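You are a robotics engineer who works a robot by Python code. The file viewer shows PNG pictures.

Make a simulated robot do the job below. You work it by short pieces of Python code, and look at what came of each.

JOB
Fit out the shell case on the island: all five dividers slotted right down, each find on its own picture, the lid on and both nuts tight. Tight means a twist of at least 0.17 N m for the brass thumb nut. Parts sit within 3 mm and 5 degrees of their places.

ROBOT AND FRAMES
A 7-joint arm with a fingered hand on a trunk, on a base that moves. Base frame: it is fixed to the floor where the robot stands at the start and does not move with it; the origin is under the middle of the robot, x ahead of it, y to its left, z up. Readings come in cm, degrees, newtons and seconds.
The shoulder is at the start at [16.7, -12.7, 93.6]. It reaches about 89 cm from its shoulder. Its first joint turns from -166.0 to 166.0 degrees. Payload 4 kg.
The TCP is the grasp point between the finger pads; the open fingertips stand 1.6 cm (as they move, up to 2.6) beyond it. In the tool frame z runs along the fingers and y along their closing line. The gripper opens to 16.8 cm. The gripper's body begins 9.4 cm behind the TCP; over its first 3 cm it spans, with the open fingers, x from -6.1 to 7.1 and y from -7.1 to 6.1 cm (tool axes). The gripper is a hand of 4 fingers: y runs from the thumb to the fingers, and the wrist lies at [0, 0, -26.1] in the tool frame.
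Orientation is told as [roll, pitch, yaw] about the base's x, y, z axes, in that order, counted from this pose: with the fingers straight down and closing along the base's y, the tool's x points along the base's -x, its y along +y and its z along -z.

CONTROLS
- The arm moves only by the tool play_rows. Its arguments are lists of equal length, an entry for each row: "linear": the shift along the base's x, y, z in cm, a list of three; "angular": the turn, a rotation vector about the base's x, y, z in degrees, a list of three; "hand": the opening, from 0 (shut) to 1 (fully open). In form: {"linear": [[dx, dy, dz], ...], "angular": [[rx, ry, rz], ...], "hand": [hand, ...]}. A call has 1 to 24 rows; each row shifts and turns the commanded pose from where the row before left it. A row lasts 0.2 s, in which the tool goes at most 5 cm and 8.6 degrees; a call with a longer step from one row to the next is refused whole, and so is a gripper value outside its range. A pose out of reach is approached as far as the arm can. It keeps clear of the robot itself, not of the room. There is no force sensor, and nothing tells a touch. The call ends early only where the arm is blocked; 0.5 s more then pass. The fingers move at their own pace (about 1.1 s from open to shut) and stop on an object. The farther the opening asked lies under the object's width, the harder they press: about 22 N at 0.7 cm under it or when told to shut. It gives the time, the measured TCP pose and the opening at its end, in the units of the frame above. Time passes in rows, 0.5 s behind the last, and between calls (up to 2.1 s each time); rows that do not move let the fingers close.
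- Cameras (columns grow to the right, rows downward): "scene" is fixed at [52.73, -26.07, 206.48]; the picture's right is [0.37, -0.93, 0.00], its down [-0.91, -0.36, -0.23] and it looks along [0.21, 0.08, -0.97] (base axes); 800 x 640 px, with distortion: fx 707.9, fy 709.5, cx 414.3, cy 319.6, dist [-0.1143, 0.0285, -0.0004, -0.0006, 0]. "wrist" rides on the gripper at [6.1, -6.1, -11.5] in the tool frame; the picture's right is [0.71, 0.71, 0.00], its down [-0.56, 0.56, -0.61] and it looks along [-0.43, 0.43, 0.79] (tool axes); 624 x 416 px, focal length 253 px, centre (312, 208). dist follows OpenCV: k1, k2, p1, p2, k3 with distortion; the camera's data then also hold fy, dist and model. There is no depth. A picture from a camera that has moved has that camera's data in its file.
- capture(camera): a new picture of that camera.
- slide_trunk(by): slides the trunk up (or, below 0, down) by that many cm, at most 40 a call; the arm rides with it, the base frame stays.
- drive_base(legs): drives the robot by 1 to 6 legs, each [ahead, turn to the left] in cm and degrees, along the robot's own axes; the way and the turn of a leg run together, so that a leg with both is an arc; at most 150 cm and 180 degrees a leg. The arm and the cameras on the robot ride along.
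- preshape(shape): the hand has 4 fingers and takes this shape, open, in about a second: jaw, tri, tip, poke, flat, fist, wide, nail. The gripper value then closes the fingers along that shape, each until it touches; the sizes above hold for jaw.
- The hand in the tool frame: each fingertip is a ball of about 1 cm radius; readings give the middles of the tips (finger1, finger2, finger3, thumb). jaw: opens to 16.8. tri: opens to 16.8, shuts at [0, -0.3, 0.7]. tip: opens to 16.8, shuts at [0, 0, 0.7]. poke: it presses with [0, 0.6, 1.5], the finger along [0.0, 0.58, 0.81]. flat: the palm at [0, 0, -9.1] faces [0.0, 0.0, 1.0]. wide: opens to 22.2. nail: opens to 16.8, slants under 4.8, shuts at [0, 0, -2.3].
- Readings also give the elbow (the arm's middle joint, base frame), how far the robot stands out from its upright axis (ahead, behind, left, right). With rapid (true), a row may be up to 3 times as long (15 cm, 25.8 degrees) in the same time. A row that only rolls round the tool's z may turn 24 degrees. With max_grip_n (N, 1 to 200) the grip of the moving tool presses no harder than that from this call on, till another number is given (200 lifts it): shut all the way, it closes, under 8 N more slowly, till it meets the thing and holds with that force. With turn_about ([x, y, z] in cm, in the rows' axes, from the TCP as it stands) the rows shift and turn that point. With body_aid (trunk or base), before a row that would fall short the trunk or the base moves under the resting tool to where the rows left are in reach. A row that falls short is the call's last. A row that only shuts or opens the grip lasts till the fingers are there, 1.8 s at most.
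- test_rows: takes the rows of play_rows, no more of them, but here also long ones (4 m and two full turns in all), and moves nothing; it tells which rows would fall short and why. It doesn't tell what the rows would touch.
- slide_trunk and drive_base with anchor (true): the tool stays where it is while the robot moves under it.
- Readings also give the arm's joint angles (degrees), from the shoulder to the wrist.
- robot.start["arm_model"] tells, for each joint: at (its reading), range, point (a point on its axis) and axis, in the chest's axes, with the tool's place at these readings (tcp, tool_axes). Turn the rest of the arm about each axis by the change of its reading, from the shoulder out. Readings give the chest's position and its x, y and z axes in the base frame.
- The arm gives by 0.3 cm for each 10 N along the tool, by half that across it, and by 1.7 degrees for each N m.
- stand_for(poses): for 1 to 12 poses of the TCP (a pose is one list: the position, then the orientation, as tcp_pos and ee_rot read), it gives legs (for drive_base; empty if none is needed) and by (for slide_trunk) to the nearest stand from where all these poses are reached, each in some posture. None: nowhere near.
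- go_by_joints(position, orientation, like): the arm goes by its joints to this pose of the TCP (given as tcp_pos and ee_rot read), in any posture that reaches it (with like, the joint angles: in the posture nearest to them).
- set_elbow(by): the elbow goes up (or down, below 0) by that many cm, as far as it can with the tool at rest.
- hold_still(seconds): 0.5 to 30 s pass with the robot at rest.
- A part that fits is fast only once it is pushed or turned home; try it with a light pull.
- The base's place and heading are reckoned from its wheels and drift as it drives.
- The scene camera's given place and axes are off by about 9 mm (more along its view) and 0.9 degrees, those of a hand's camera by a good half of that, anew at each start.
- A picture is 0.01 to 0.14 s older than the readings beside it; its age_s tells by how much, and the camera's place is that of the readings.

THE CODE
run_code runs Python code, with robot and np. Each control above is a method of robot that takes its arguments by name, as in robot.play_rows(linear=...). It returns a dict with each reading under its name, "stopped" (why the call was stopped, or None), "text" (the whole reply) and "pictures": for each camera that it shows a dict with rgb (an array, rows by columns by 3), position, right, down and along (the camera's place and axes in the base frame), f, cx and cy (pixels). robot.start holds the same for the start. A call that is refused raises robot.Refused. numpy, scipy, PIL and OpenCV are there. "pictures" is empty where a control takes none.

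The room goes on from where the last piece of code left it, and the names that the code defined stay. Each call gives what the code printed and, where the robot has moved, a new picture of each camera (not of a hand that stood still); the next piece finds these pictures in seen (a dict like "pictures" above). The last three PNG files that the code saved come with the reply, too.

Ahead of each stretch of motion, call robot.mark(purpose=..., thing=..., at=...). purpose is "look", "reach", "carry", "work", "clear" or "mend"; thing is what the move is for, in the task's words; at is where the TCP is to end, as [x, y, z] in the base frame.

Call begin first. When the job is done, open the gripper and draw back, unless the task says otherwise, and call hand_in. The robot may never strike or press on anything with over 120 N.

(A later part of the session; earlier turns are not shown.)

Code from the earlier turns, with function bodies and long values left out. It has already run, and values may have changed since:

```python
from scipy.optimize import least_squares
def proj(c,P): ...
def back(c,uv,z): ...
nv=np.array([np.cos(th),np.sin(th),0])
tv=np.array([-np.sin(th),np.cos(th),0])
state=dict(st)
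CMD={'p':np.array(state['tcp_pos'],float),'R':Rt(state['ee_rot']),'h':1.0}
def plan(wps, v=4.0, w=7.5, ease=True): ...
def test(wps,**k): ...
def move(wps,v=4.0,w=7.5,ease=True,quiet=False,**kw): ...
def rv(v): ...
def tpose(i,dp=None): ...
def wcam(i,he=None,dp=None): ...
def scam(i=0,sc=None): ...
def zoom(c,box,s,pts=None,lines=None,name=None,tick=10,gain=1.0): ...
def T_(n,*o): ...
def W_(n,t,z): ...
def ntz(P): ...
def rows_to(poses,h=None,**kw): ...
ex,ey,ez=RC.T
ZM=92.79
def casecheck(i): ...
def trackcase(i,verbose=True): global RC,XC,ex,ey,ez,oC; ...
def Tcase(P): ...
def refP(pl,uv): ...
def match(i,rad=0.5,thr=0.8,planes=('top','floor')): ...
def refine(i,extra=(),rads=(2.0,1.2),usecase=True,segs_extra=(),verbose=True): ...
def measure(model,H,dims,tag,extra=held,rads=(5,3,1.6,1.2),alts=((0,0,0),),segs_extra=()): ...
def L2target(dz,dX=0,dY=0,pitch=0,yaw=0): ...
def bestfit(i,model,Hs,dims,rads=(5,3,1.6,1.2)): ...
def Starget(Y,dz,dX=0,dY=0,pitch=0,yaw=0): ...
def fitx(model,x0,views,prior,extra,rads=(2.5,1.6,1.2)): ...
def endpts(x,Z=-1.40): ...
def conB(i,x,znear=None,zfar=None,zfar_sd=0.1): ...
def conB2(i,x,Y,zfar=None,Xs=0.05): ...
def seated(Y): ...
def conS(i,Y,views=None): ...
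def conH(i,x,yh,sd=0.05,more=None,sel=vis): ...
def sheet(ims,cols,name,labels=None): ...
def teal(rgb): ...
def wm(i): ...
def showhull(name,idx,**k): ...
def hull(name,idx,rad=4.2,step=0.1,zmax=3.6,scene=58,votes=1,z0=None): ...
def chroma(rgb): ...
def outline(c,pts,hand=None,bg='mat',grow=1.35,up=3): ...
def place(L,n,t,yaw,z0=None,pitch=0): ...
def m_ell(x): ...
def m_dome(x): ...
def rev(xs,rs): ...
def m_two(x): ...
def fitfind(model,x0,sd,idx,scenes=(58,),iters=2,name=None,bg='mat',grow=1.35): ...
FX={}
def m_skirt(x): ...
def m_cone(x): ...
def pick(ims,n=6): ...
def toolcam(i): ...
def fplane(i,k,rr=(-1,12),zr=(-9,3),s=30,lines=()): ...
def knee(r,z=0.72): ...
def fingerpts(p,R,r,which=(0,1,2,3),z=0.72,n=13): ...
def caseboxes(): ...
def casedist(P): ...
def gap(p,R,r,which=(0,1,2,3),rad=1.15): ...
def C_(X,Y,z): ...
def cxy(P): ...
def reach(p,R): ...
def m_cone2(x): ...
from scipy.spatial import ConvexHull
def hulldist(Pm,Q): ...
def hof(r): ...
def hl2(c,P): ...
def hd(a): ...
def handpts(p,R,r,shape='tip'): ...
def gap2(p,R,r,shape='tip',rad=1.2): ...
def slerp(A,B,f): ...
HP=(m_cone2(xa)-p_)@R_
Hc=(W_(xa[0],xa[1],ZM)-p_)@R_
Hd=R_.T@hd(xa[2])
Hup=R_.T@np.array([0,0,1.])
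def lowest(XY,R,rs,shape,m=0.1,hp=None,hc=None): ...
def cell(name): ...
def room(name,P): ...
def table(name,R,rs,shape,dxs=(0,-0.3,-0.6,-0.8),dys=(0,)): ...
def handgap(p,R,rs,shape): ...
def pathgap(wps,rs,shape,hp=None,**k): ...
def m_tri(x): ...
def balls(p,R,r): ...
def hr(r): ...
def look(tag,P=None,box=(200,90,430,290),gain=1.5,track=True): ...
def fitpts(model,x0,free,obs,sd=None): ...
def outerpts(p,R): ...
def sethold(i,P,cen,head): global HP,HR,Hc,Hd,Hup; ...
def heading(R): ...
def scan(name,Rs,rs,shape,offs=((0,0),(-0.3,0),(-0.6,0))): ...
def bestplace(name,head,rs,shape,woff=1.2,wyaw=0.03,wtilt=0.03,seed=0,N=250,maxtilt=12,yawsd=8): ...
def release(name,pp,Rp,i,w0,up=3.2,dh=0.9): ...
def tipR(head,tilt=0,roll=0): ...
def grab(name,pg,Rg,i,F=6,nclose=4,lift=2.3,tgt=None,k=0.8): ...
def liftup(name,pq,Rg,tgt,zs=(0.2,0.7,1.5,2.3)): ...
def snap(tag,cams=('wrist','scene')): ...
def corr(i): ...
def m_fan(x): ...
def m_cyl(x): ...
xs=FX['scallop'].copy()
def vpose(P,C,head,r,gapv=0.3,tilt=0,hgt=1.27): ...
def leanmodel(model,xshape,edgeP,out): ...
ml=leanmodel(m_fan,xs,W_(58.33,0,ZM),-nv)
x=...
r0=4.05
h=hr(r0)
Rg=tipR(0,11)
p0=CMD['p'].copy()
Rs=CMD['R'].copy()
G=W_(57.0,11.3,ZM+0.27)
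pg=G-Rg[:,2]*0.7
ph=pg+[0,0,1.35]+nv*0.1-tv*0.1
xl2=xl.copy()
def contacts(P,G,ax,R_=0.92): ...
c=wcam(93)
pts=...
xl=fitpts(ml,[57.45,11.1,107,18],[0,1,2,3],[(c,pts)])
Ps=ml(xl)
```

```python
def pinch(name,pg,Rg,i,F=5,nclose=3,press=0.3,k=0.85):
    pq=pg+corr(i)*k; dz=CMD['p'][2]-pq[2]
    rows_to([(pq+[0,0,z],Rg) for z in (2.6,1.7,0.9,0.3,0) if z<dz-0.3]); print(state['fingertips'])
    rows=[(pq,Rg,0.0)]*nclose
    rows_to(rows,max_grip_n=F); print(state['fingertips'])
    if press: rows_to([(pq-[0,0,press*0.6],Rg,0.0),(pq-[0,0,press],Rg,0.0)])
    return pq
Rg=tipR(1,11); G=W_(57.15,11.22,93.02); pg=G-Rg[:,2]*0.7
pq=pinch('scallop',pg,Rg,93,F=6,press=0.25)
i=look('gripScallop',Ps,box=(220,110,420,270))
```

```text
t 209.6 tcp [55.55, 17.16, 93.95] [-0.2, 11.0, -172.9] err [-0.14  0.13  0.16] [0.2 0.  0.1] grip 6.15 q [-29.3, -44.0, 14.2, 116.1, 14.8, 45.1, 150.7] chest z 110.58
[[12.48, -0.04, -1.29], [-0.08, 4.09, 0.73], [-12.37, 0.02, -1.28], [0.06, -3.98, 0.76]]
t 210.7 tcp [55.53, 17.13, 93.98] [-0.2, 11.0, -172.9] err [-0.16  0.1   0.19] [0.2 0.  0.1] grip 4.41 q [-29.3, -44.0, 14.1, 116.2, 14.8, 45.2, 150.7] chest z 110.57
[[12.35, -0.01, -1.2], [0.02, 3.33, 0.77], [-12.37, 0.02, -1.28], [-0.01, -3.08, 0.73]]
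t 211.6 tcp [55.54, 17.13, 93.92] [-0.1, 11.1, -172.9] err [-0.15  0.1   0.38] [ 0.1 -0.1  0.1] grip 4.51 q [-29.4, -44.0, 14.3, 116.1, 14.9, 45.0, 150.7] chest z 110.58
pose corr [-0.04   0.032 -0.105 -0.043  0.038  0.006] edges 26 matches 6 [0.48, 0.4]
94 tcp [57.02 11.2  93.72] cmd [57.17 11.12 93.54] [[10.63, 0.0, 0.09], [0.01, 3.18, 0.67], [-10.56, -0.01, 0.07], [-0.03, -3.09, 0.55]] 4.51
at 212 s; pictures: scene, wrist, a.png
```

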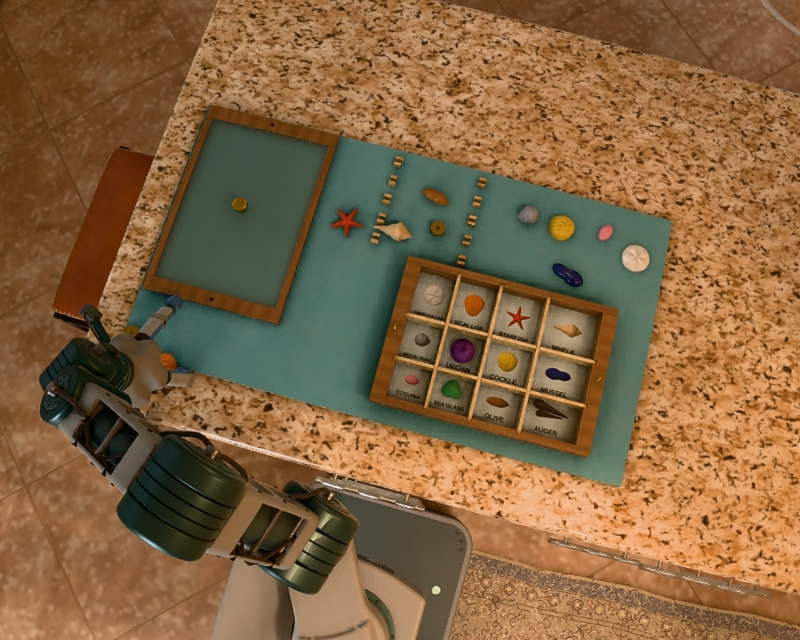

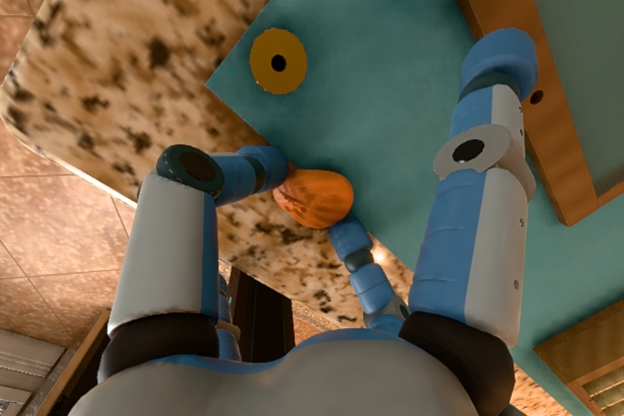

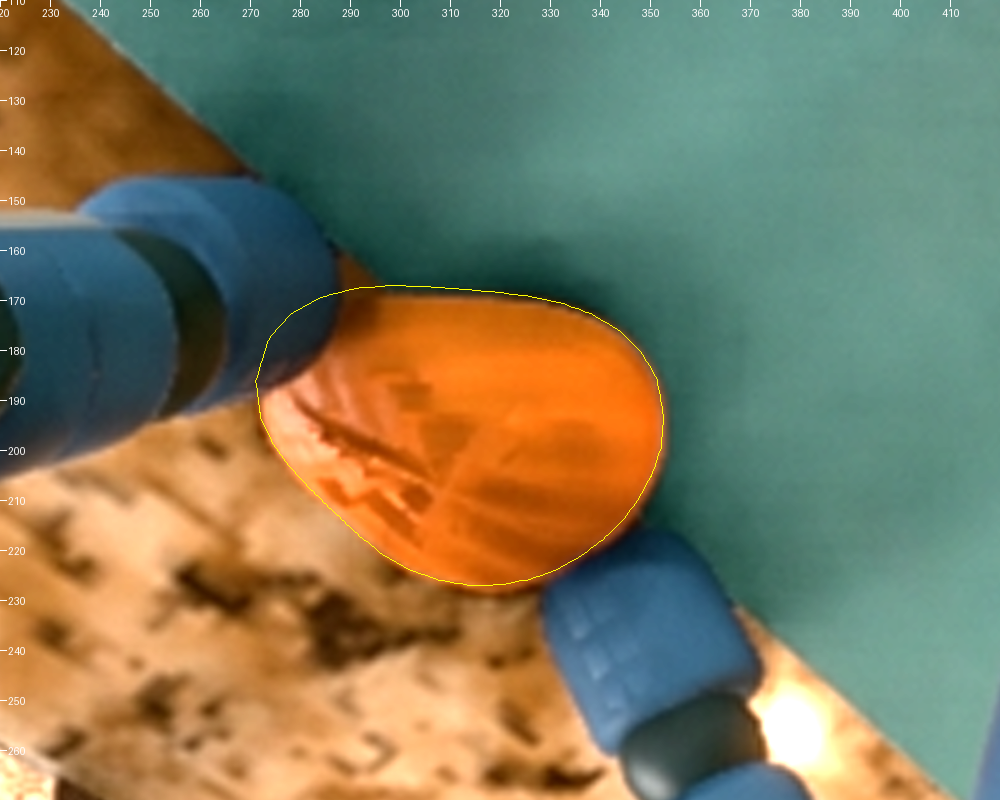

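```python
liftup('scallop',pq,Rg,'scallop',zs=(0.0,0.3,0.8,1.6,2.5))
i=look('liftScallop',None,box=(220,110,420,270))
```

```text
t 213.0 tcp [55.52, 17.08, 96.33] [-0.2, 11.0, -172.9] err [-0.17  0.05  0.04] [0.2 0.  0.1] grip 4.52 q [-29.7, -43.7, 11.4, 114.4, 16.1, 49.4, 149.0] chest z 110.57
pose corr [ 0.009  0.115 -0.135 -0.047  0.021  0.021] edges 54 matches 5 [0.32, 0.6]
95 tcp [57.06 11.25 96.18] cmd [57.17 11.12 96.29] [[9.8, 0.03, 0.47], [0.01, 3.18, 0.67], [-9.69, 0.05, 0.47], [-0.03, -3.09, 0.55]] 4.52
at 213 s; pictures: scene, wrist, a.png
```

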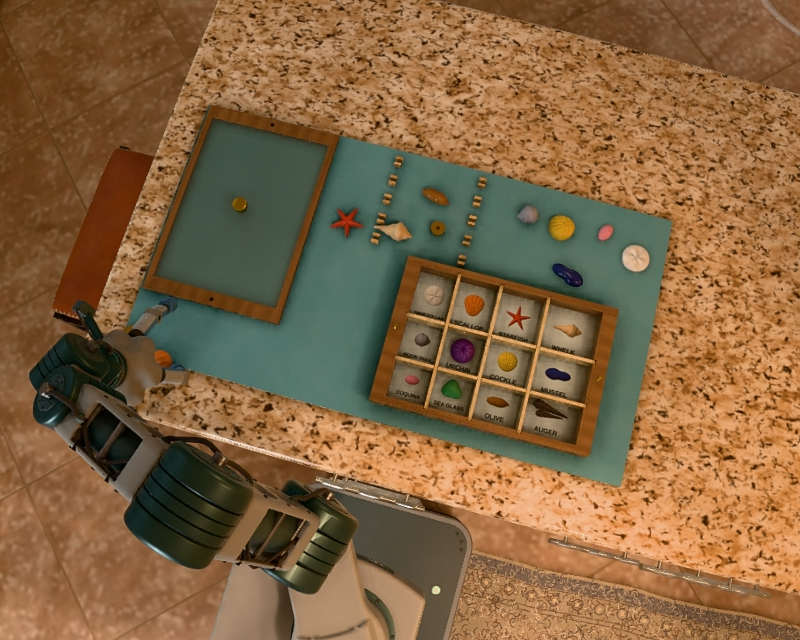

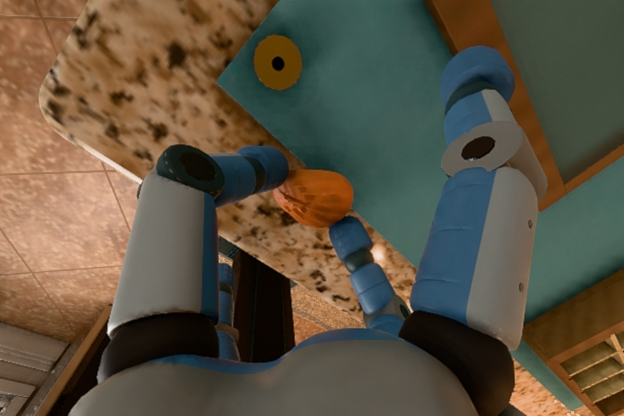

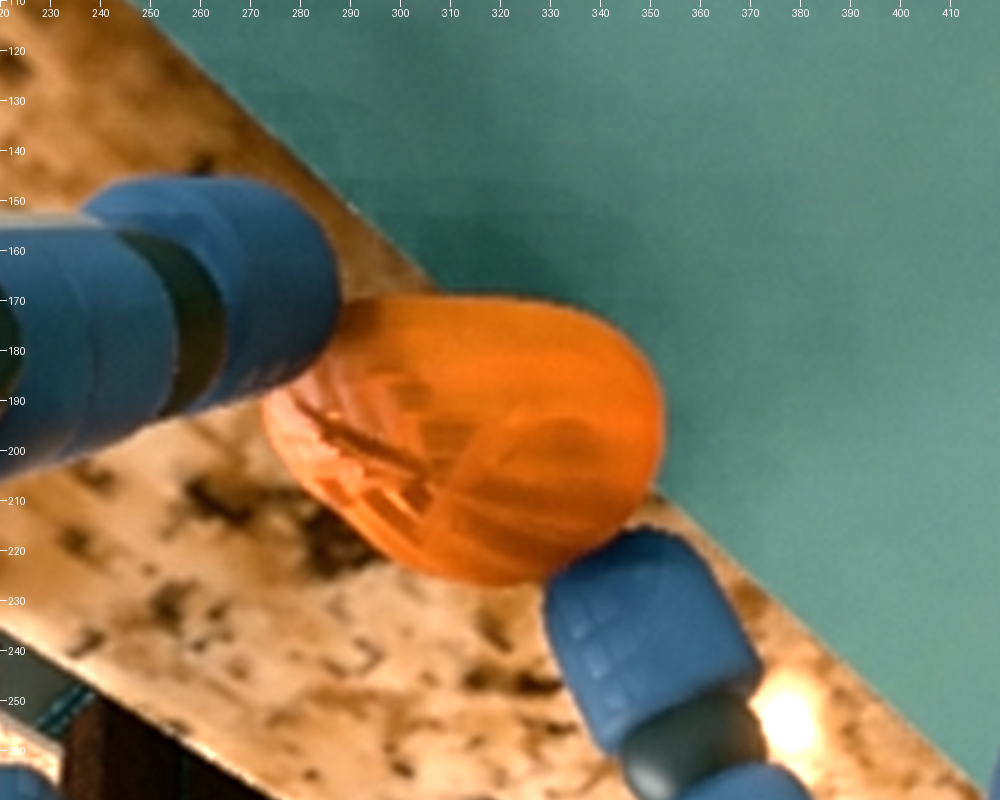

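```python
def sethold2(i,P0,cen0,head,edgeP,out,lean):
    """P0, cen0: the level model and its middle; it is leaned about the edge"""
    global HP,Hc,Hd,Hup,HR
    L=rv(np.cross([0,0,1],out)*lean); f=lambda Q:edgeP+(Q-edgeP)@L.T
    p_,R_=tpose(i); P=f(P0); HP=(P[ConvexHull(P).vertices]-p_)@R_; Hc=(f(np.array([cen0[0],cen0[1],ZM]))-p_)@R_; Hd=R_.T@L@hd(head); Hup=R_.T@L@np.array([0,0,1.]); HR=L.T@R_
xq=np.concatenate([xl[:3],xs[3:]]); xq[:2]+=[-0.03,-0.05]
sethold2(94,m_fan(xq),W_(xq[0],xq[1],0)+hd(xq[2])*0.18,xq[2],W_(58.33,0,ZM),-nv,16)
pp,Rp=bestplace('scallop',180,(3.3,3.4),'tip',wtilt=0.04)
p2,R2=bestplace('scallop',165,(3.3,3.4),'tip',wtilt=0.04,seed=1)
```

```text
scallop x [ 0.82  3.9  -9.31 -0.03  0.02] heading -179 eul [   8.    1. -100.] tcp [ 7.19  5.   98.16] drop 3.37 room [2.01 0.87 0.93 0.98] cost 3.78
scallop x [-7.53 -0.24 -8.2  -0.18 -0.04] heading 157 eul [   6.    0. -123.] tcp [ 7.03  5.04 97.64] drop 2.84 room [1.95 0.96 0.67 1.3 ] cost 3.46
at 213 s; pictures: none, as the robot has not moved
```

```python
p0=CMD['p'].copy(); Rs=CMD['R'].copy()
wps=[(p0+[0,0,2.5]-tv*2+nv*0.5,slerp(Rs,Rp,0.05),0),(W_(72,-10,101.3),slerp(Rs,Rp,0.55),0),(C_(7.2,19,102.0),slerp(Rs,Rp,0.9),0),(pp+[0,0,3.2]+ey*1.5,Rp,0),(pp+[0,0,1.5],Rp,0,2)]
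g=pathgap(wps,(3.3,),'tip',HP); print(g); r=test(wps+[(pp,Rp,0)])
def lowpath(wps,r,**k):
    lin,ang,hand,*_=plan(wps,**k); p,R=CMD['p'].copy(),CMD['R'].copy(); out=[]
    for l,a in zip(lin,ang):
        p=p+l; R=rv(np.array(a))@R; Q=outerpts(p,R); q=Q[Q[:,2].argmin()]; out.append((ntz(q)-[0,0,ZM+1.15]).round(1).tolist())
    return out
print(lowpath(wps,3.3))
if 'every row' in r['text'] and min(g)>0.8:
    robot.mark(purpose='carry',thing='scallop',at=pp.round(1).tolist()); move(wps); i=look('hoverScallop','held')
```

```text
[26.4, 23.8, 21.0, 18.5, 15.4, 10.7, 6.8, 4.0, 2.2, 1.5, 3.2, 2.9, 3.1, 2.7, 2.0, 1.3]
16 every row is in reach
fingertips at the last pose, as now bent (base frame): [[84.9, -17.1, 97.9], [86.4, -27.2, 97.9], [81.6, -36.2, 97.4], [80.3, -26.1, 97.1]]
[[48.1, 9.4, 1.4], [49.9, 5.6, 2.8], [52.4, 1.6, 3.2], [55.0, -2.5, 3.7], [57.7, -6.5, 4.2], [60.5, -10.4, 4.8], [63.3, -14.4, 5.3], [66.3, -18.3, 5.8], [69.4, -22.3, 6.2], [72.7, -26.1, 6.6], [76.0, -29.8, 7.0], [76.6, -33.8, 6.9], [77.0, -37.8, 6.8], [77.4, -41.8, 6.6], [77.5, -44.0, 5.6], [77.5, -44.6, 4.9]]
t 216.6 tcp [83.27, -26.7, 99.54] [7.4, 1.4, -100.1] err [-0.09  0.06 -0.12] [ 0.   0.1 -0. ] grip 4.52 q [26.2, -29.1, 12.3, 105.2, 1.7, 55.0, 16.9] chest z 110.59
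pose corr [-0.007  0.056  0.029 -0.002  0.007 -0.02 ] edges 213 matches 94 [0.44, 0.17]
96 tcp [ 80.04 -35.28  99.53] cmd [ 80.11 -35.33  99.66] [[9.8, 0.03, 0.47], [0.01, 3.18, 0.67], [-9.69, 0.05, 0.47], [-0.03, -3.09, 0.55]] 4.52
at 217 s; pictures: scene, wrist, a.png
```

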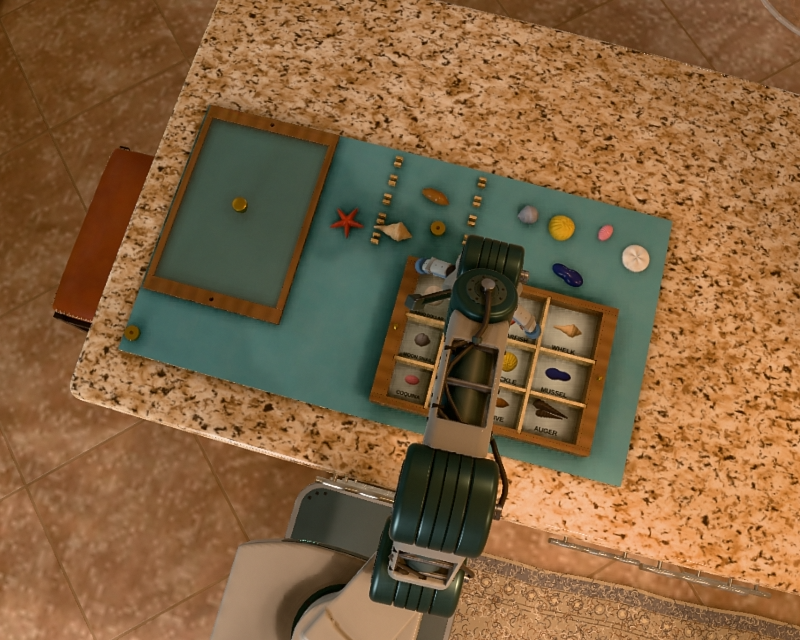

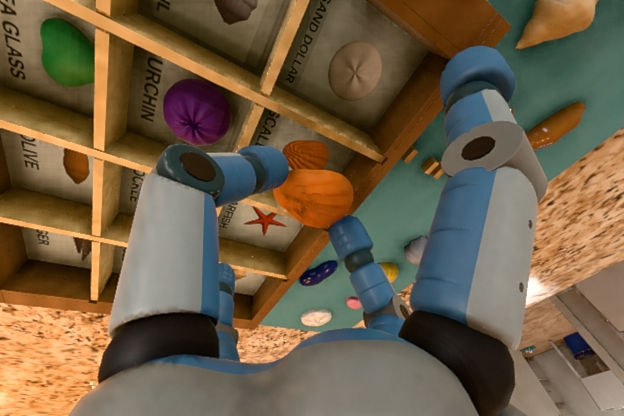

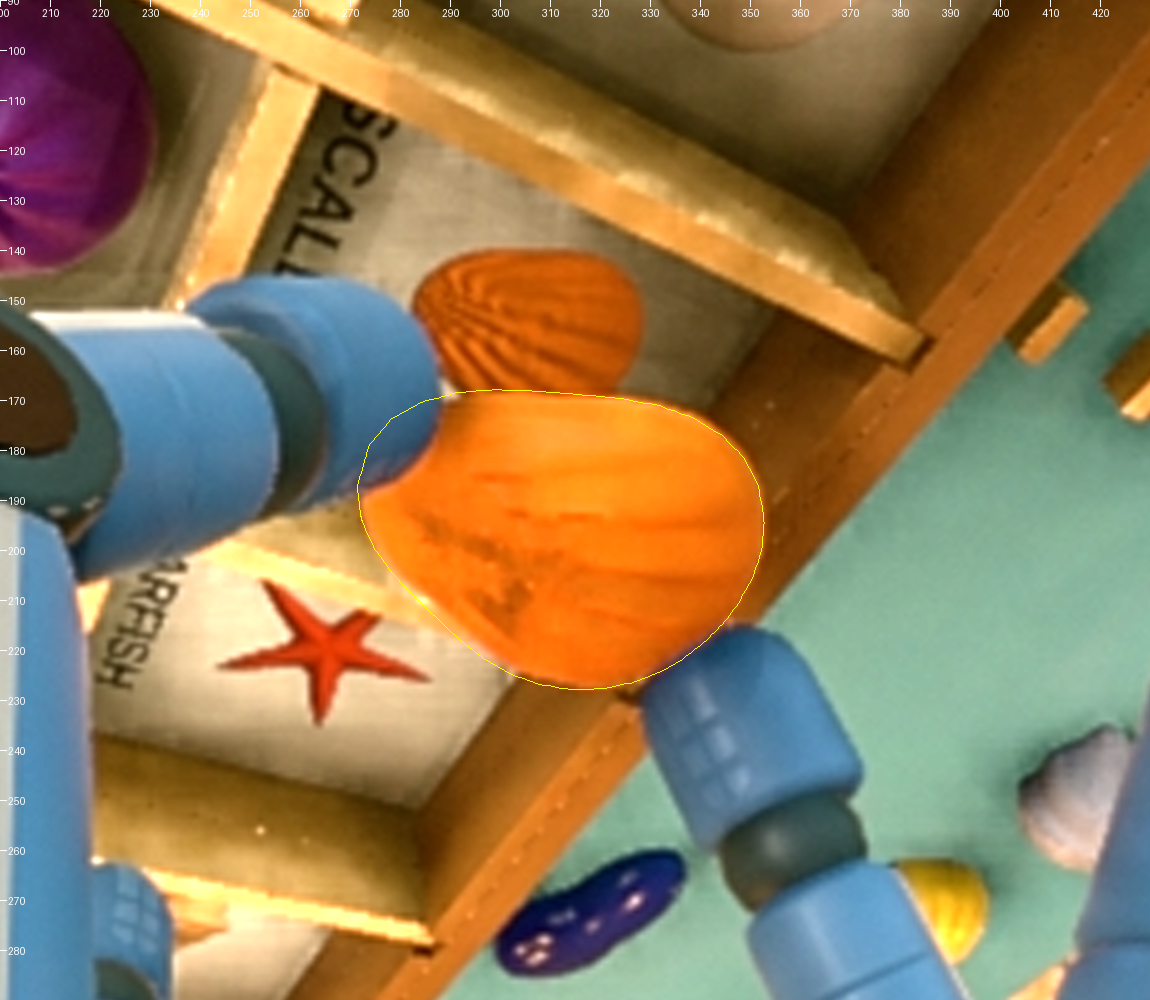

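```python
release('scallop',pp,Rp,96,4.55,up=2.8,dh=1.1); i=look('relScallop',None,box=(200,70,430,270))
```

```text
t 217.5 tcp [83.43, -26.73, 98.17] [7.4, 1.4, -100.1] err [ 0.01  0.06 -0.09] [ 0.   0.1 -0. ] grip 4.52 q [26.3, -29.2, 13.5, 106.5, 1.7, 52.5, 17.1] chest z 110.58
t 218.9 tcp [83.15, -26.8, 100.97] [7.5, 1.4, -100.1] err [-0.27 -0.01 -0.09] [-0.  0. -0.] grip 5.63 q [27.9, -31.6, 11.6, 103.1, 2.1, 57.7, 17.4] chest z 110.55
pose corr [ 0.008  0.06   0.049  0.022  0.029 -0.019] edges 277 matches 101 [0.44, 0.14]
97 tcp [ 79.96 -35.27 100.96] cmd [ 80.16 -35.36 101.06] [[12.2, 0.02, -1.12], [0.02, 3.79, 0.7], [-12.08, -0.05, -1.07], [-0.01, -3.77, 0.7]] 5.63
at 219 s; pictures: scene, wrist, a.png
```

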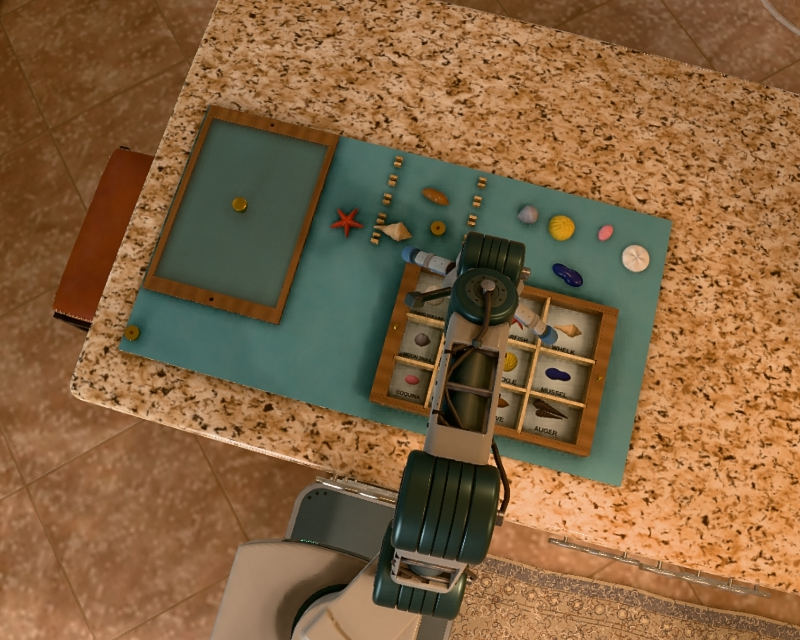

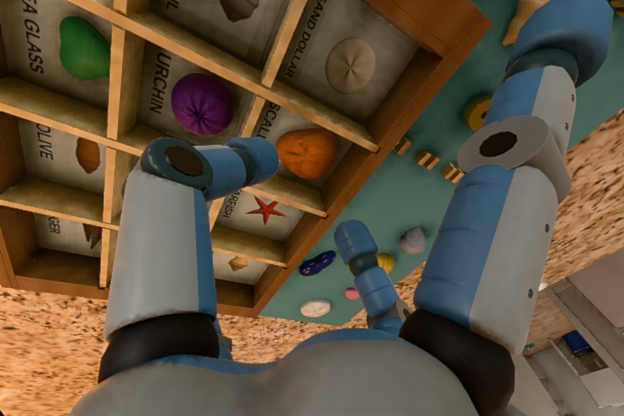

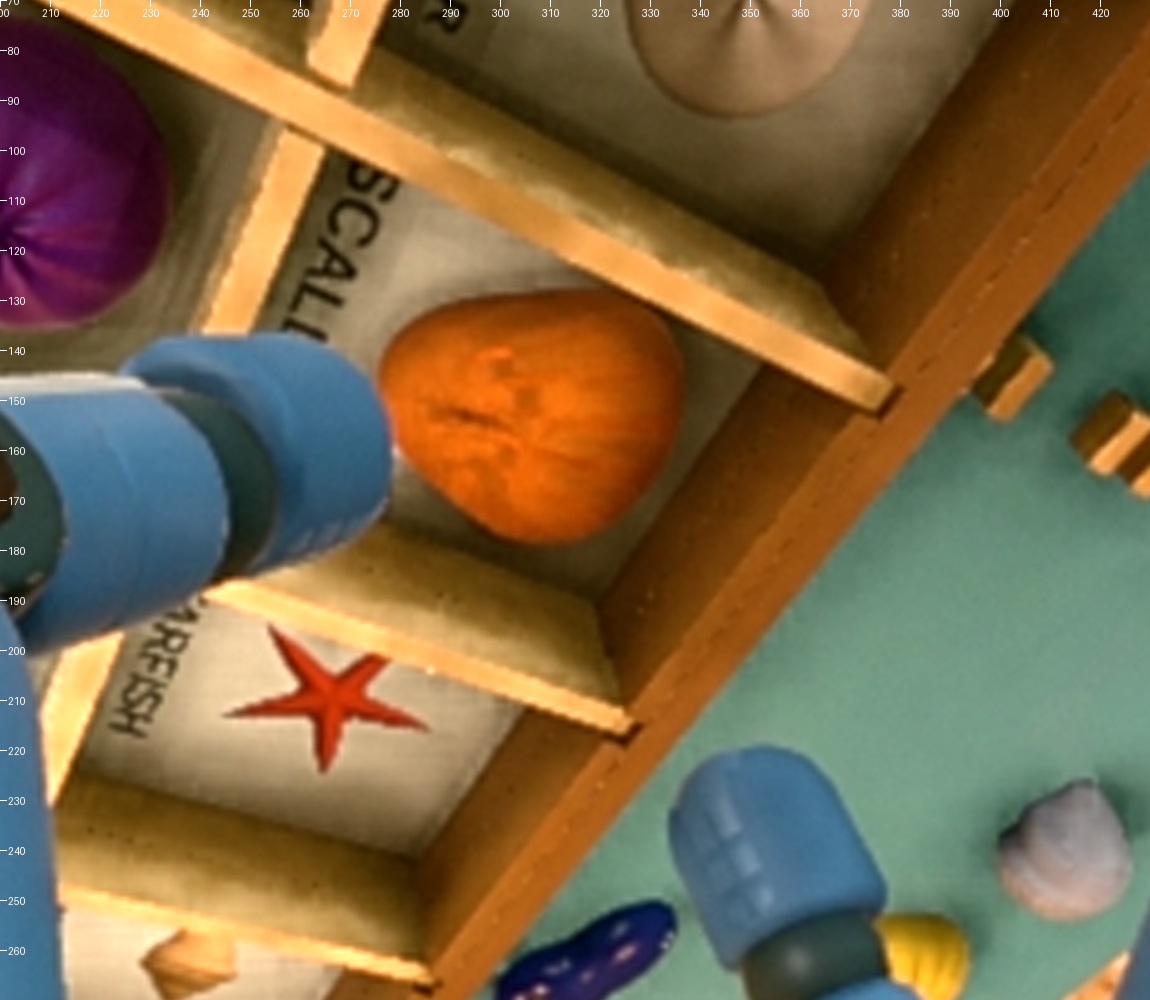

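```python
def lathe(xs_,rs,k,d,x,pitch):
    L=rev(xs_,np.abs(rs)); L[:,2]=np.maximum(L[:,2]*k,-abs(d)); return place(L,*x[:3],pitch=pitch)
def m_whelk(x): # n,t,yaw,L tail,L apex,R,k,d,shoulder half width, pitch
    return lathe([-x[3],-x[8],0,x[8],x[4]],[0.12,x[5]*0.88,x[5],x[5]*0.88,0.05],x[6],x[7],x,x[9])
def m_olive(x): # n,t,yaw,halflen,R,k,d,r1..r4
    return lathe(np.array([-1,-0.9,-0.55,0,0.5,0.8,1])*x[3],[x[7],x[8],x[9]*x[4],x[4],x[10]*x[4],x[11],0.05],x[5],x[6],x,0)
def m_moon(x): # n,t,yaw,a back,a apex,R,k,d,
    u=np.radians(np.linspace(0,110,9)); return lathe(list(-x[3]*np.cos(u))+[x[4]],list(x[5]*np.sin(u))+[0.05],x[6],x[7],x,x[8])
idx2=[2,3,4,5,6,7,8,17,18,25,26,29,31,32,35,36,37,38,42,45,46,47,71,72,96,97]; allim=[]
FX['whelk'],ims=fitfind(m_whelk,[89.3,-19.95,-90,4.2,2.3,1.7,0.9,0.6,0.35,0],[1,1,10,.5,.5,.3,.3,.6,.3,3],idx2,scenes=(81,),name='whelk',grow=1.15); allim+=pick(ims)
FX['olive'],ims=fitfind(m_olive,[97.2,-24.35,-103,2.55,1.12,1.0,0.4,0.3,0.6,0.9,0.88,0.55],[1,1,10,.3,.3,.3,.6,.2,.2,.1,.1,.2],idx2,scenes=(81,),name='olive',grow=1.15); allim+=pick(ims)
FX['moon'],ims=fitfind(m_moon,[98.2,-40.5,110,1.4,2.0,1.6,1.0,0.7,0],[1,1,30,.4,.5,.3,.3,.6,5],idx2,scenes=(81,),name='moon',grow=1.15,iters=3); allim+=pick(ims)
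sheet(allim,6,'a.png')
for nm,m in (('whelk',m_whelk),('olive',m_olive),('moon',m_moon)):
    x=FX[nm]; P=m(x); print(nm,'height',(P[:,2].max()-ZM).round(2),[contacts(P,W_(x[0],x[1],ZM+1.2)+hd(x[2])*o,hd(x[2]+90)) for o in (-0.3,0,0.3)])
sheet([zoom(wcam(k),b,5,gain=1.4) for k,b in ((26,(450,80,580,190)),(45,(520,80,624,190)))],2,'b.png')
```

```text
whelk [ 89.47 -19.97 -89.64   4.4    2.41   1.72   1.36   0.12   0.54   0.01] [(2, 10, 1.3), (3, 20, 1.3), (4, 21, 1.0), (5, 20, 0.8), (6, 36, 0.7), (7, 36, 0.8), (8, 32, 0.5), (25, 19, 1.3), (26, 13, 0.3), (45, 26, 0.5), (46, 27, 0.6), (71, 13, 0.4), (72, 16, 0.6), ('s81', 31, 0.8)]
olive [  97.24  -24.42 -104.56    2.51    0.95    1.56    0.09    0.33    0.49    0.89    0.84    0.43] [(5, 5, 0.3), (17, 26, 0.8), (18, 27, 0.3), (25, 21, 0.9), (26, 36, 0.8), (29, 36, 0.8), (31, 36, 0.3), (36, 36, 0.7), (37, 36, 0.7), (45, 36, 0.5), (46, 22, 0.8), (96, 23, 0.5), ('s81', 36, 0.9)]
moon [ 98.19 -40.53 108.49   1.51   2.16   1.56   0.96   0.61  18.26] [(2, 19, 1.0), (3, 13, 0.7), (4, 23, 0.8), (5, 17, 0.6), (6, 23, 0.3), (8, 11, 1.7), (38, 36, 0.3), (42, 36, 0.4), (46, 5, 0.5), (47, 36, 0.2), (96, 12, 0.4), (97, 25, 0.3), ('s81', 36, 0.7)]
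whelk height 2.46 [([2.44, 2.44], [26.3, 26.3]), ([2.5, 2.5], [17.5, 17.5]), ([2.44, 2.44], [26.3, 26.3])]
olive height 1.57 [([1.64, 1.64], [24.6, 24.6]), ([1.66, 1.66], [23.5, 23.5]), ([1.63, 1.63], [25.2, 25.2])]
moon height 2.25 [([2.41, 2.41], [15.4, 15.4]), ([2.43, 2.43], [10.9, 10.9]), ([2.41, 2.41], [15.6, 15.6])]
at 219 s; pictures: a.png, b.png
```

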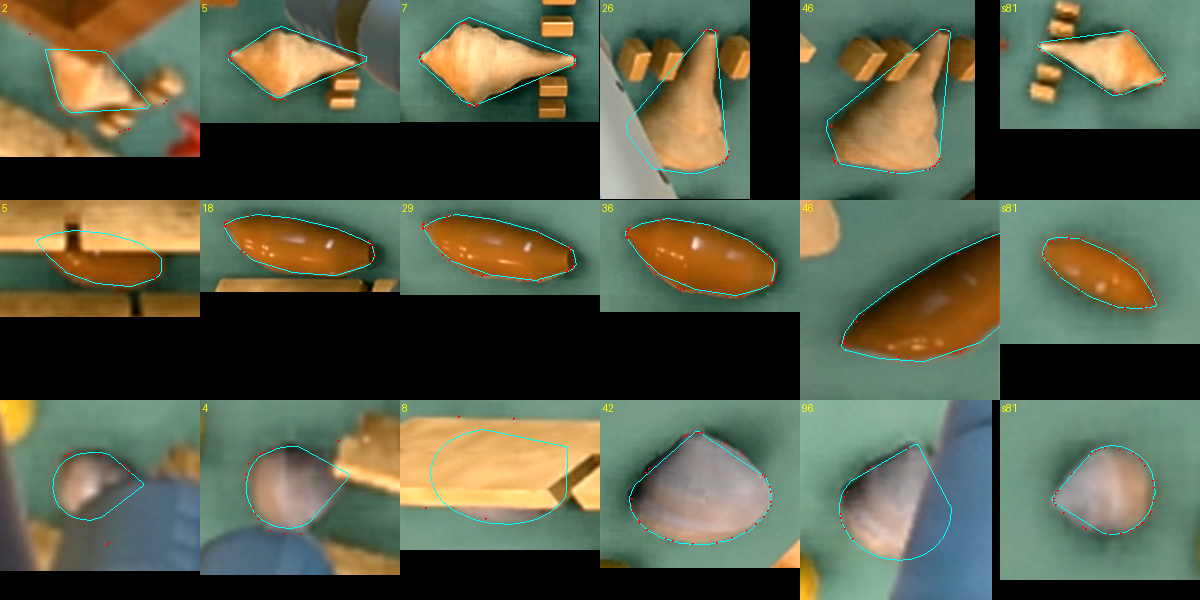

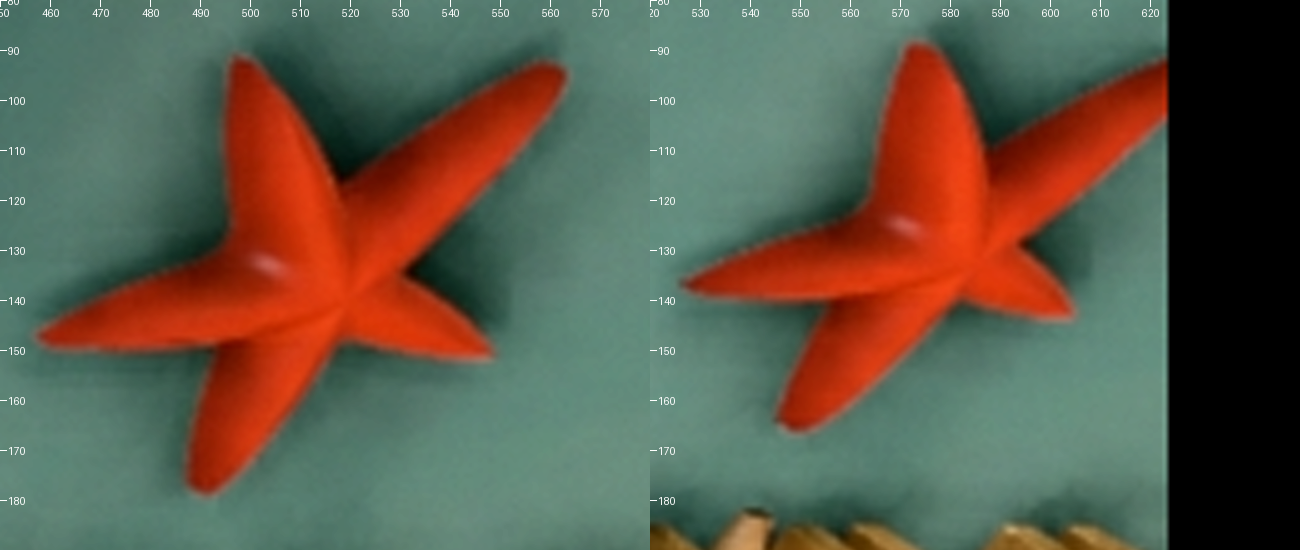

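```python
o45=wcam(26); s81=scam(81)
tipsS=[back(o45,uv,ZM+0.15) for uv in ((498,91),(562,94),(548,151),(490,179),(457,147.5))]; Cst=np.mean(tipsS,0); print(ntz(Cst),[(round(np.degrees(np.arctan2((q-Cst)@tv,(q-Cst)@nv))),round(np.linalg.norm(q-Cst),2)) for q in tipsS])
T_('apex',(o45,(518.5,140.5)),(wcam(45),(585.5,133)),(s81,proj(s81,W_(88.86,-11.0,93.5))[0]))
Cst[2]=0; hS=-21.0; r0=1.4; h=hr(r0)
Rv=tipR(180+hS,0); G=Cst+hd(hS)*2.85; G[2]=ZM+1.3; pv=G-Rv[:,2]*0.7+0.08*nv-0.1*tv+[0,0,0.06]
p0=CMD['p'].copy(); Rs=CMD['R'].copy()
wps=[(p0+[0,0,1.0]+tv*1.5+nv*1.0,slerp(Rs,Rv,0.08),h),(pv+[0,0,6.5]-tv*4-nv*1.5,slerp(Rs,Rv,0.85),h),(pv+[0,0,4.0],Rv,h),(pv+[0,0,1.6],Rv,h,2)]
g=pathgap(wps,(3.8,),'tip'); print(g); r=test(wps+[(pv,Rv,h),(W_(59.5,-13,94.8),tipR(180),h)])
if 'every row' in r['text'] and min(g)>1:
    robot.mark(purpose='reach',thing='starfish',at=pv.round(1).tolist()); move(wps); i=look('preStar',None)
```

```text
[ 89.13 -11.02  92.94] [(123, np.float64(3.07)), (50, np.float64(3.0)), (-21, np.float64(3.06)), (-92, np.float64(3.04)), (-167, np.float64(3.08))]
apex [ 88.78 -10.99  94.08] [[-2.0, 1.1], [-1.3, 0.3], [-0.5, -0.8]]
[3.1, 3.3, 3.3, 3.4, 3.6, 3.0, 2.8, 2.8, 3.2, 4.4, 5.8, 7.3, 7.1, 6.7]
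23 every row is in reach
fingertips at the last pose, as now bent (base frame): [[48.3, -7.9, 95.8], [60.0, -2.9, 94.0], [72.6, -5.3, 95.7], [60.8, -10.4, 94.0]]
t 222.2 tcp [92.59, -2.41, 96.42] [0.1, 0.2, -14.7] err [-0.05  0.06 -0.03] [0.1 0.2 0.3] grip 1.1 q [1.1, -20.4, 55.4, 41.8, -2.2, 83.0, -48.4] chest z 110.55
pose corr [-0.083  0.062 -0.014  0.053  0.034  0.014] edges 0 matches 50 [0.13]
98 tcp [ 91.78 -12.07  96.4 ] cmd [ 91.87 -12.14  96.45] [[12.39, -0.01, -1.21], [0.06, 1.37, 0.6], [-12.35, 0.05, -1.29], [0.0, -1.38, 0.59]] 1.1
at 222 s; pictures: scene, wrist, a.png
```

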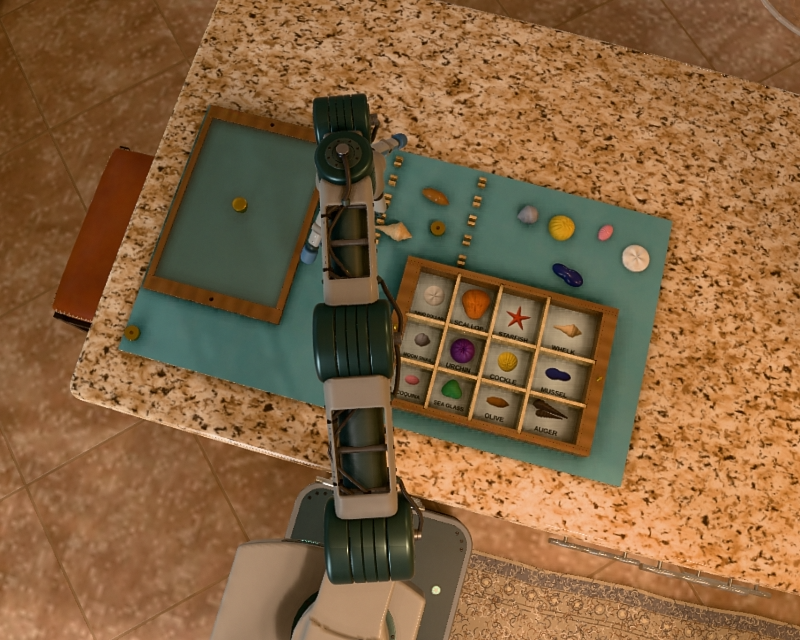

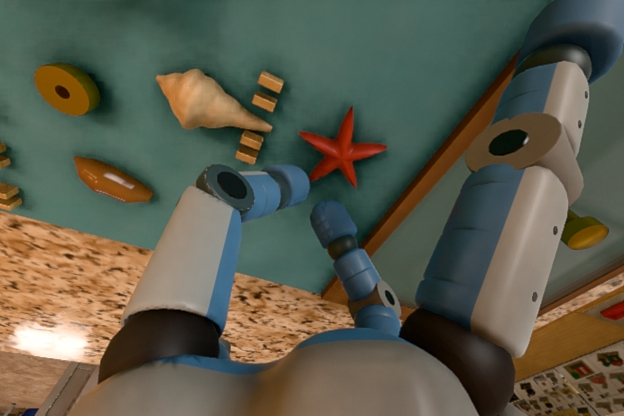

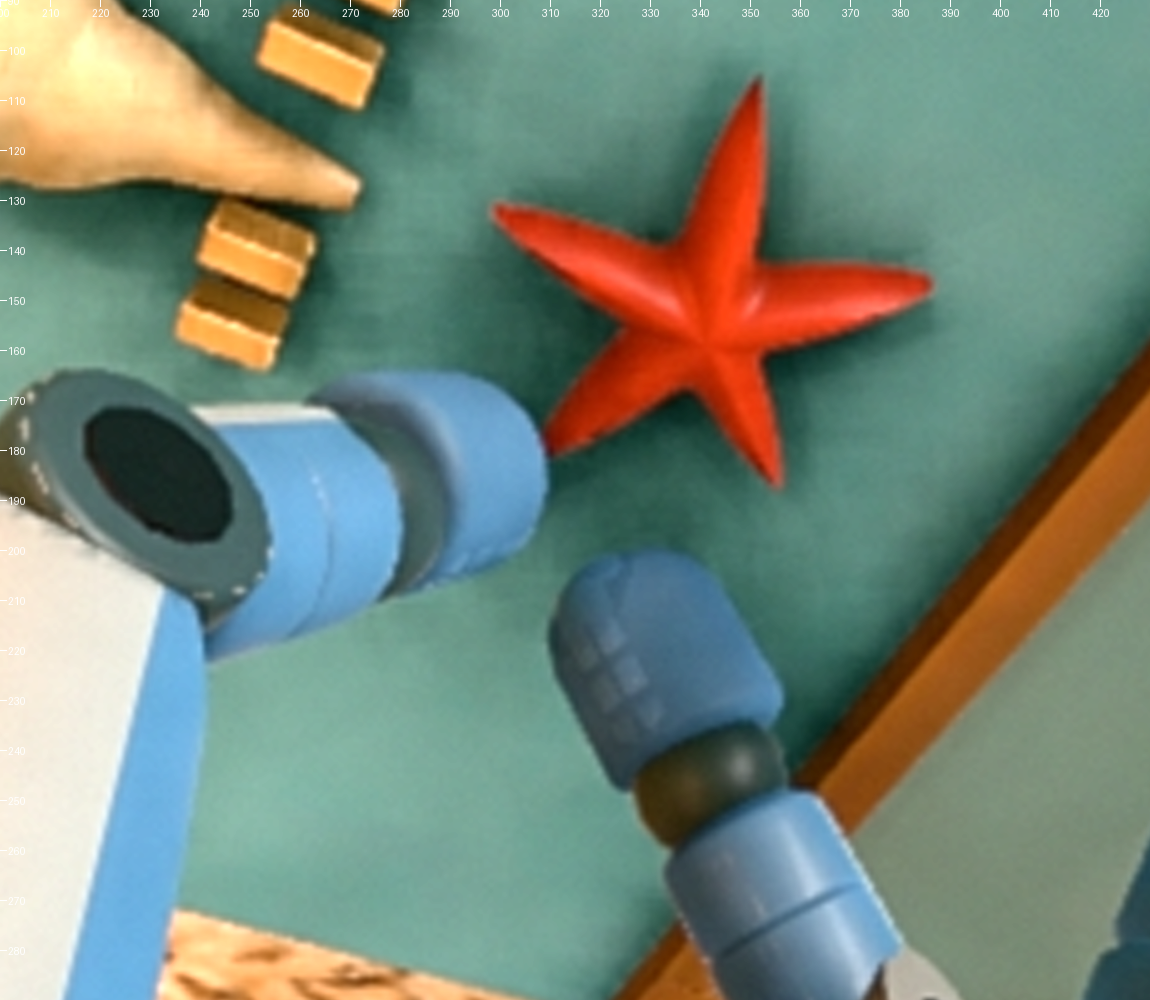

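```python
c=wcam(98); tipsS=[back(c,uv,ZM+0.05) for uv in ((352,105),(386.5,147),(356,187.5),(307.5,182),(298,132))]; Cst=np.mean(tipsS,0); print(ntz(Cst),[(round(np.degrees(np.arctan2((q-Cst)@tv,(q-Cst)@nv))),round(np.linalg.norm(q-Cst),2)) for q in tipsS])
T_('apex',(o45,(518.5,140.5)),(c,(341.5,158.5)))
G=Cst+hd(hS)*2.8; G[2]=ZM+1.3; pv=G-Rv[:,2]*0.7+corr(98)*0.8; print(ntz(pv))
Re=tipR(180,0); pe=W_(62.5,-13.0,pv[2]+0.03)
robot.mark(purpose='work',thing='starfish',at=pe.round(1).tolist())
wps=[(pv+[0,0,0.3],Rv,None,1.0),(pv,Rv,None,0.4),(pv-hd(hS)*1.3,Rv,None,0.7),(W_(86,-11.5,pe[2]),slerp(Rv,Re,0.25),None,1.6),(W_(72,-12.6,pe[2]),Re,None,2.6),(pe,Re,None,2.2)]
print(pathgap(wps,(1.5,),'tip'))
move(wps); i=look('pushStar',None,box=(240,100,420,260))
```

```text
[ 89.14 -11.    92.84] [(-165, np.float64(3.09)), (123, np.float64(3.03)), (51, np.float64(3.02)), (-20, np.float64(3.08)), (-93, np.float64(3.06))]
apex [ 89.06 -11.03  93.82] [[-0.4, 0.1], [0.0, 0.3]]
[ 91.83 -12.06  94.83]
[7.8, 7.5, 7.3, 7.2, 6.8, 6.3, 6.0, 5.9, 5.7, 5.4, 5.2, 5.1, 4.9, 4.8, 4.7, 4.7, 4.6, 4.5]
t 226.2 tcp [63.41, -6.15, 94.67] [0.0, 0.2, 5.9] err [-0.11  0.25 -0.19] [-0.   0.2 -0.1] grip 1.1 q [27.6, -75.0, 9.3, 119.1, -0.2, 51.7, -43.0] chest z 110.5
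pose corr [-0.009 -0.008 -0.018  0.099  0.022 -0.001] edges 5 matches 17 [0.69, 0.2]
99 tcp [ 62.43 -12.81  94.65] cmd [ 62.5  -13.    94.86] [[12.39, -0.01, -1.21], [0.06, 1.37, 0.6], [-12.35, 0.05, -1.29], [0.0, -1.38, 0.59]] 1.1
at 226 s; pictures: scene, wrist, a.png
```

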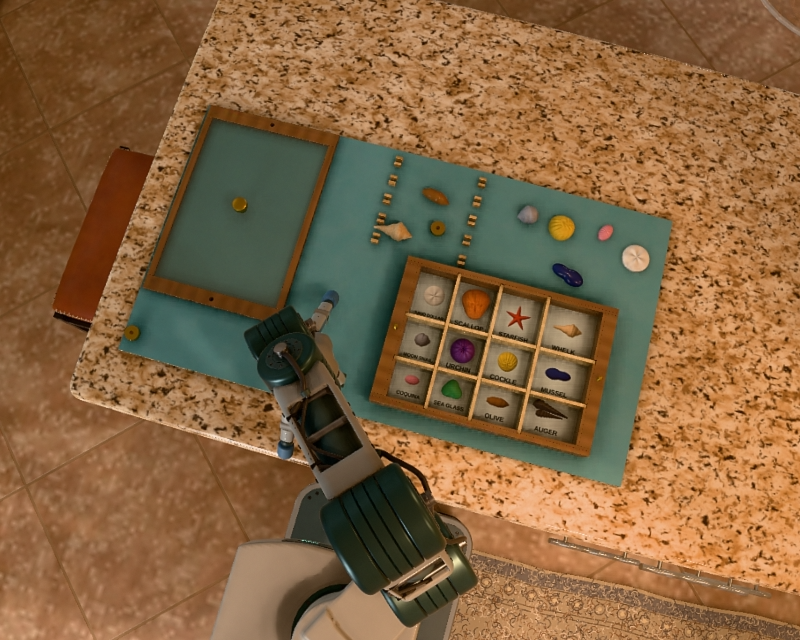

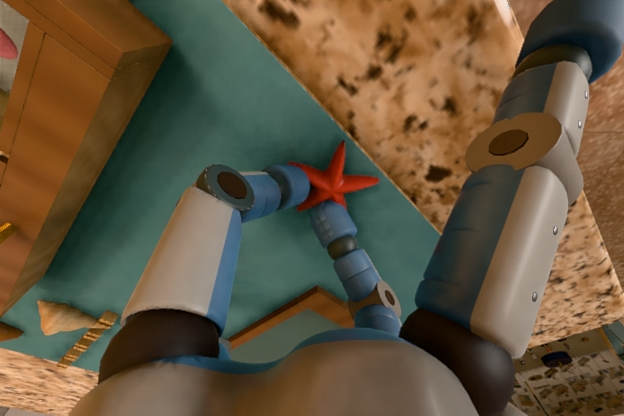

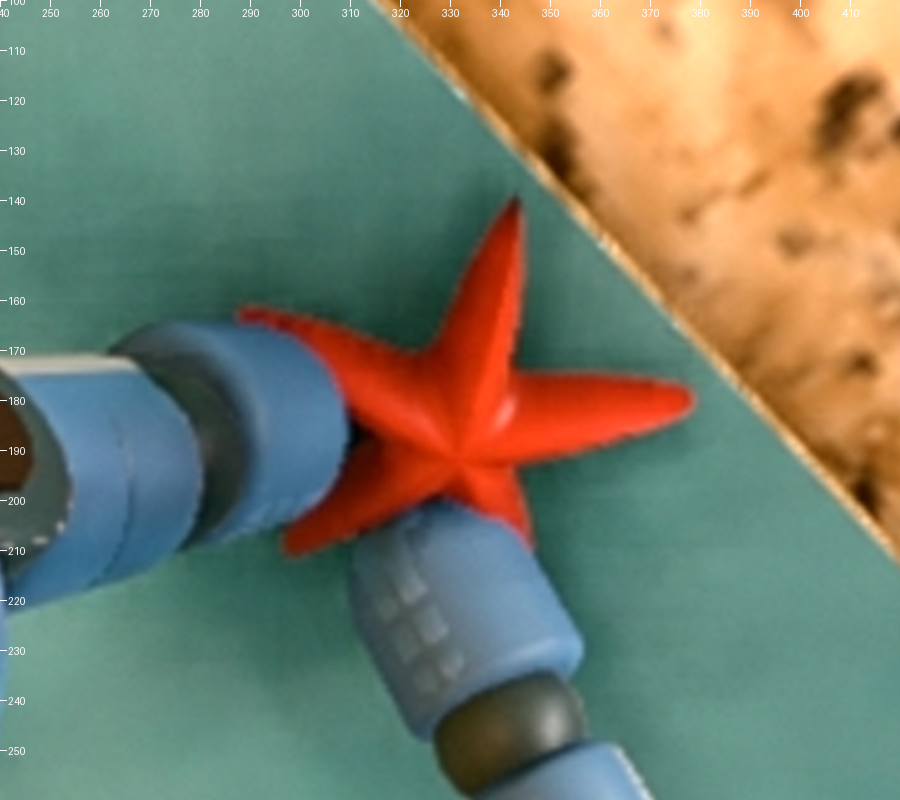

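```python
c=wcam(99); Q=[back(c,uv,ZM+0.05) for uv in ((343.5,139),(378.5,180),(296.5,210),(287,162))]; print([ntz(q) for q in Q])
def starfit(Q,heads,R_=3.05):
    f=lambda y:np.concatenate([(W_(y[0],y[1],0)+R_*hd(h_+y[2])-q)[:2] for q,h_ in zip(Q,heads)])
    s=least_squares(f,[ntz(Q[0])[0],ntz(Q[0])[1],0]); print(s.x.round(2),abs(s.fun).max().round(2)); return s.x
ys=starfit(Q,(-144,144,0,-72)); print('edge',[ntz(back(c,uv,ZM)) for uv in ((330,117),(400,191))])
```

```text
[array([ 58.45, -14.  ,  92.84]), array([ 58.64, -10.39,  92.84]), array([ 64.02, -12.4 ,  92.84]), array([ 61.76, -15.29,  92.84])]
[ 60.99 -12.31  -2.7 ] 0.05
edge [array([ 58.17, -15.43,  92.79]), array([58.16, -8.67, 92.79])]
at 226 s; pictures: none, as the robot has not moved
```

```python
p0=CMD['p'].copy(); pe=p0-nv*3.45+[0,0,0.05]
move([(pe,Re,None,1.0)],quiet=True)
r0=3.05; h=hr(r0); Rg=tipR(180-2,-11); G=W_(56.85,-12.28,93.02); pg=G-Rg[:,2]*0.7; ph=pg+[0,0,1.9]-tv*0.15+nv*0.1
robot.mark(purpose='reach',thing='starfish',at=pg.round(1).tolist())
rows_to([(pe+nv*0.3+[0,0,0.5],Re,hr(1.5)),(pe+nv*0.3+[0,0,1.3],slerp(Re,Rg,0.2),hr(2.2)),((pe+ph)/2+[0,0,1.0]+nv*0.3,slerp(Re,Rg,0.55),h),(ph+nv*0.5+[0,0,0.4],slerp(Re,Rg,0.9),h),(ph,Rg,h)])
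i=look('leanStar',None,box=(220,100,420,270))
```

```text
t 229.2 tcp [57.78, -6.37, 95.52] [0.1, -10.8, 4.1] err [-0.02  0.05 -0.09] [0.1 0.2 0.1] grip 4.41 q [23.8, -93.3, -3.8, 134.4, 14.5, 44.8, -29.9] chest z 110.5
pose corr [-0.005  0.004 -0.031  0.032 -0.016 -0.014] edges 77 matches 16 [0.47, 0.28]
100 tcp [ 56.73 -12.39  95.5 ] cmd [ 56.82 -12.43  95.61] [[12.39, -0.01, -1.21], [-0.04, 3.02, 0.52], [-12.35, 0.05, -1.29], [0.01, -3.12, 0.69]] 4.41
at 229 s; pictures: scene, wrist, a.png
```

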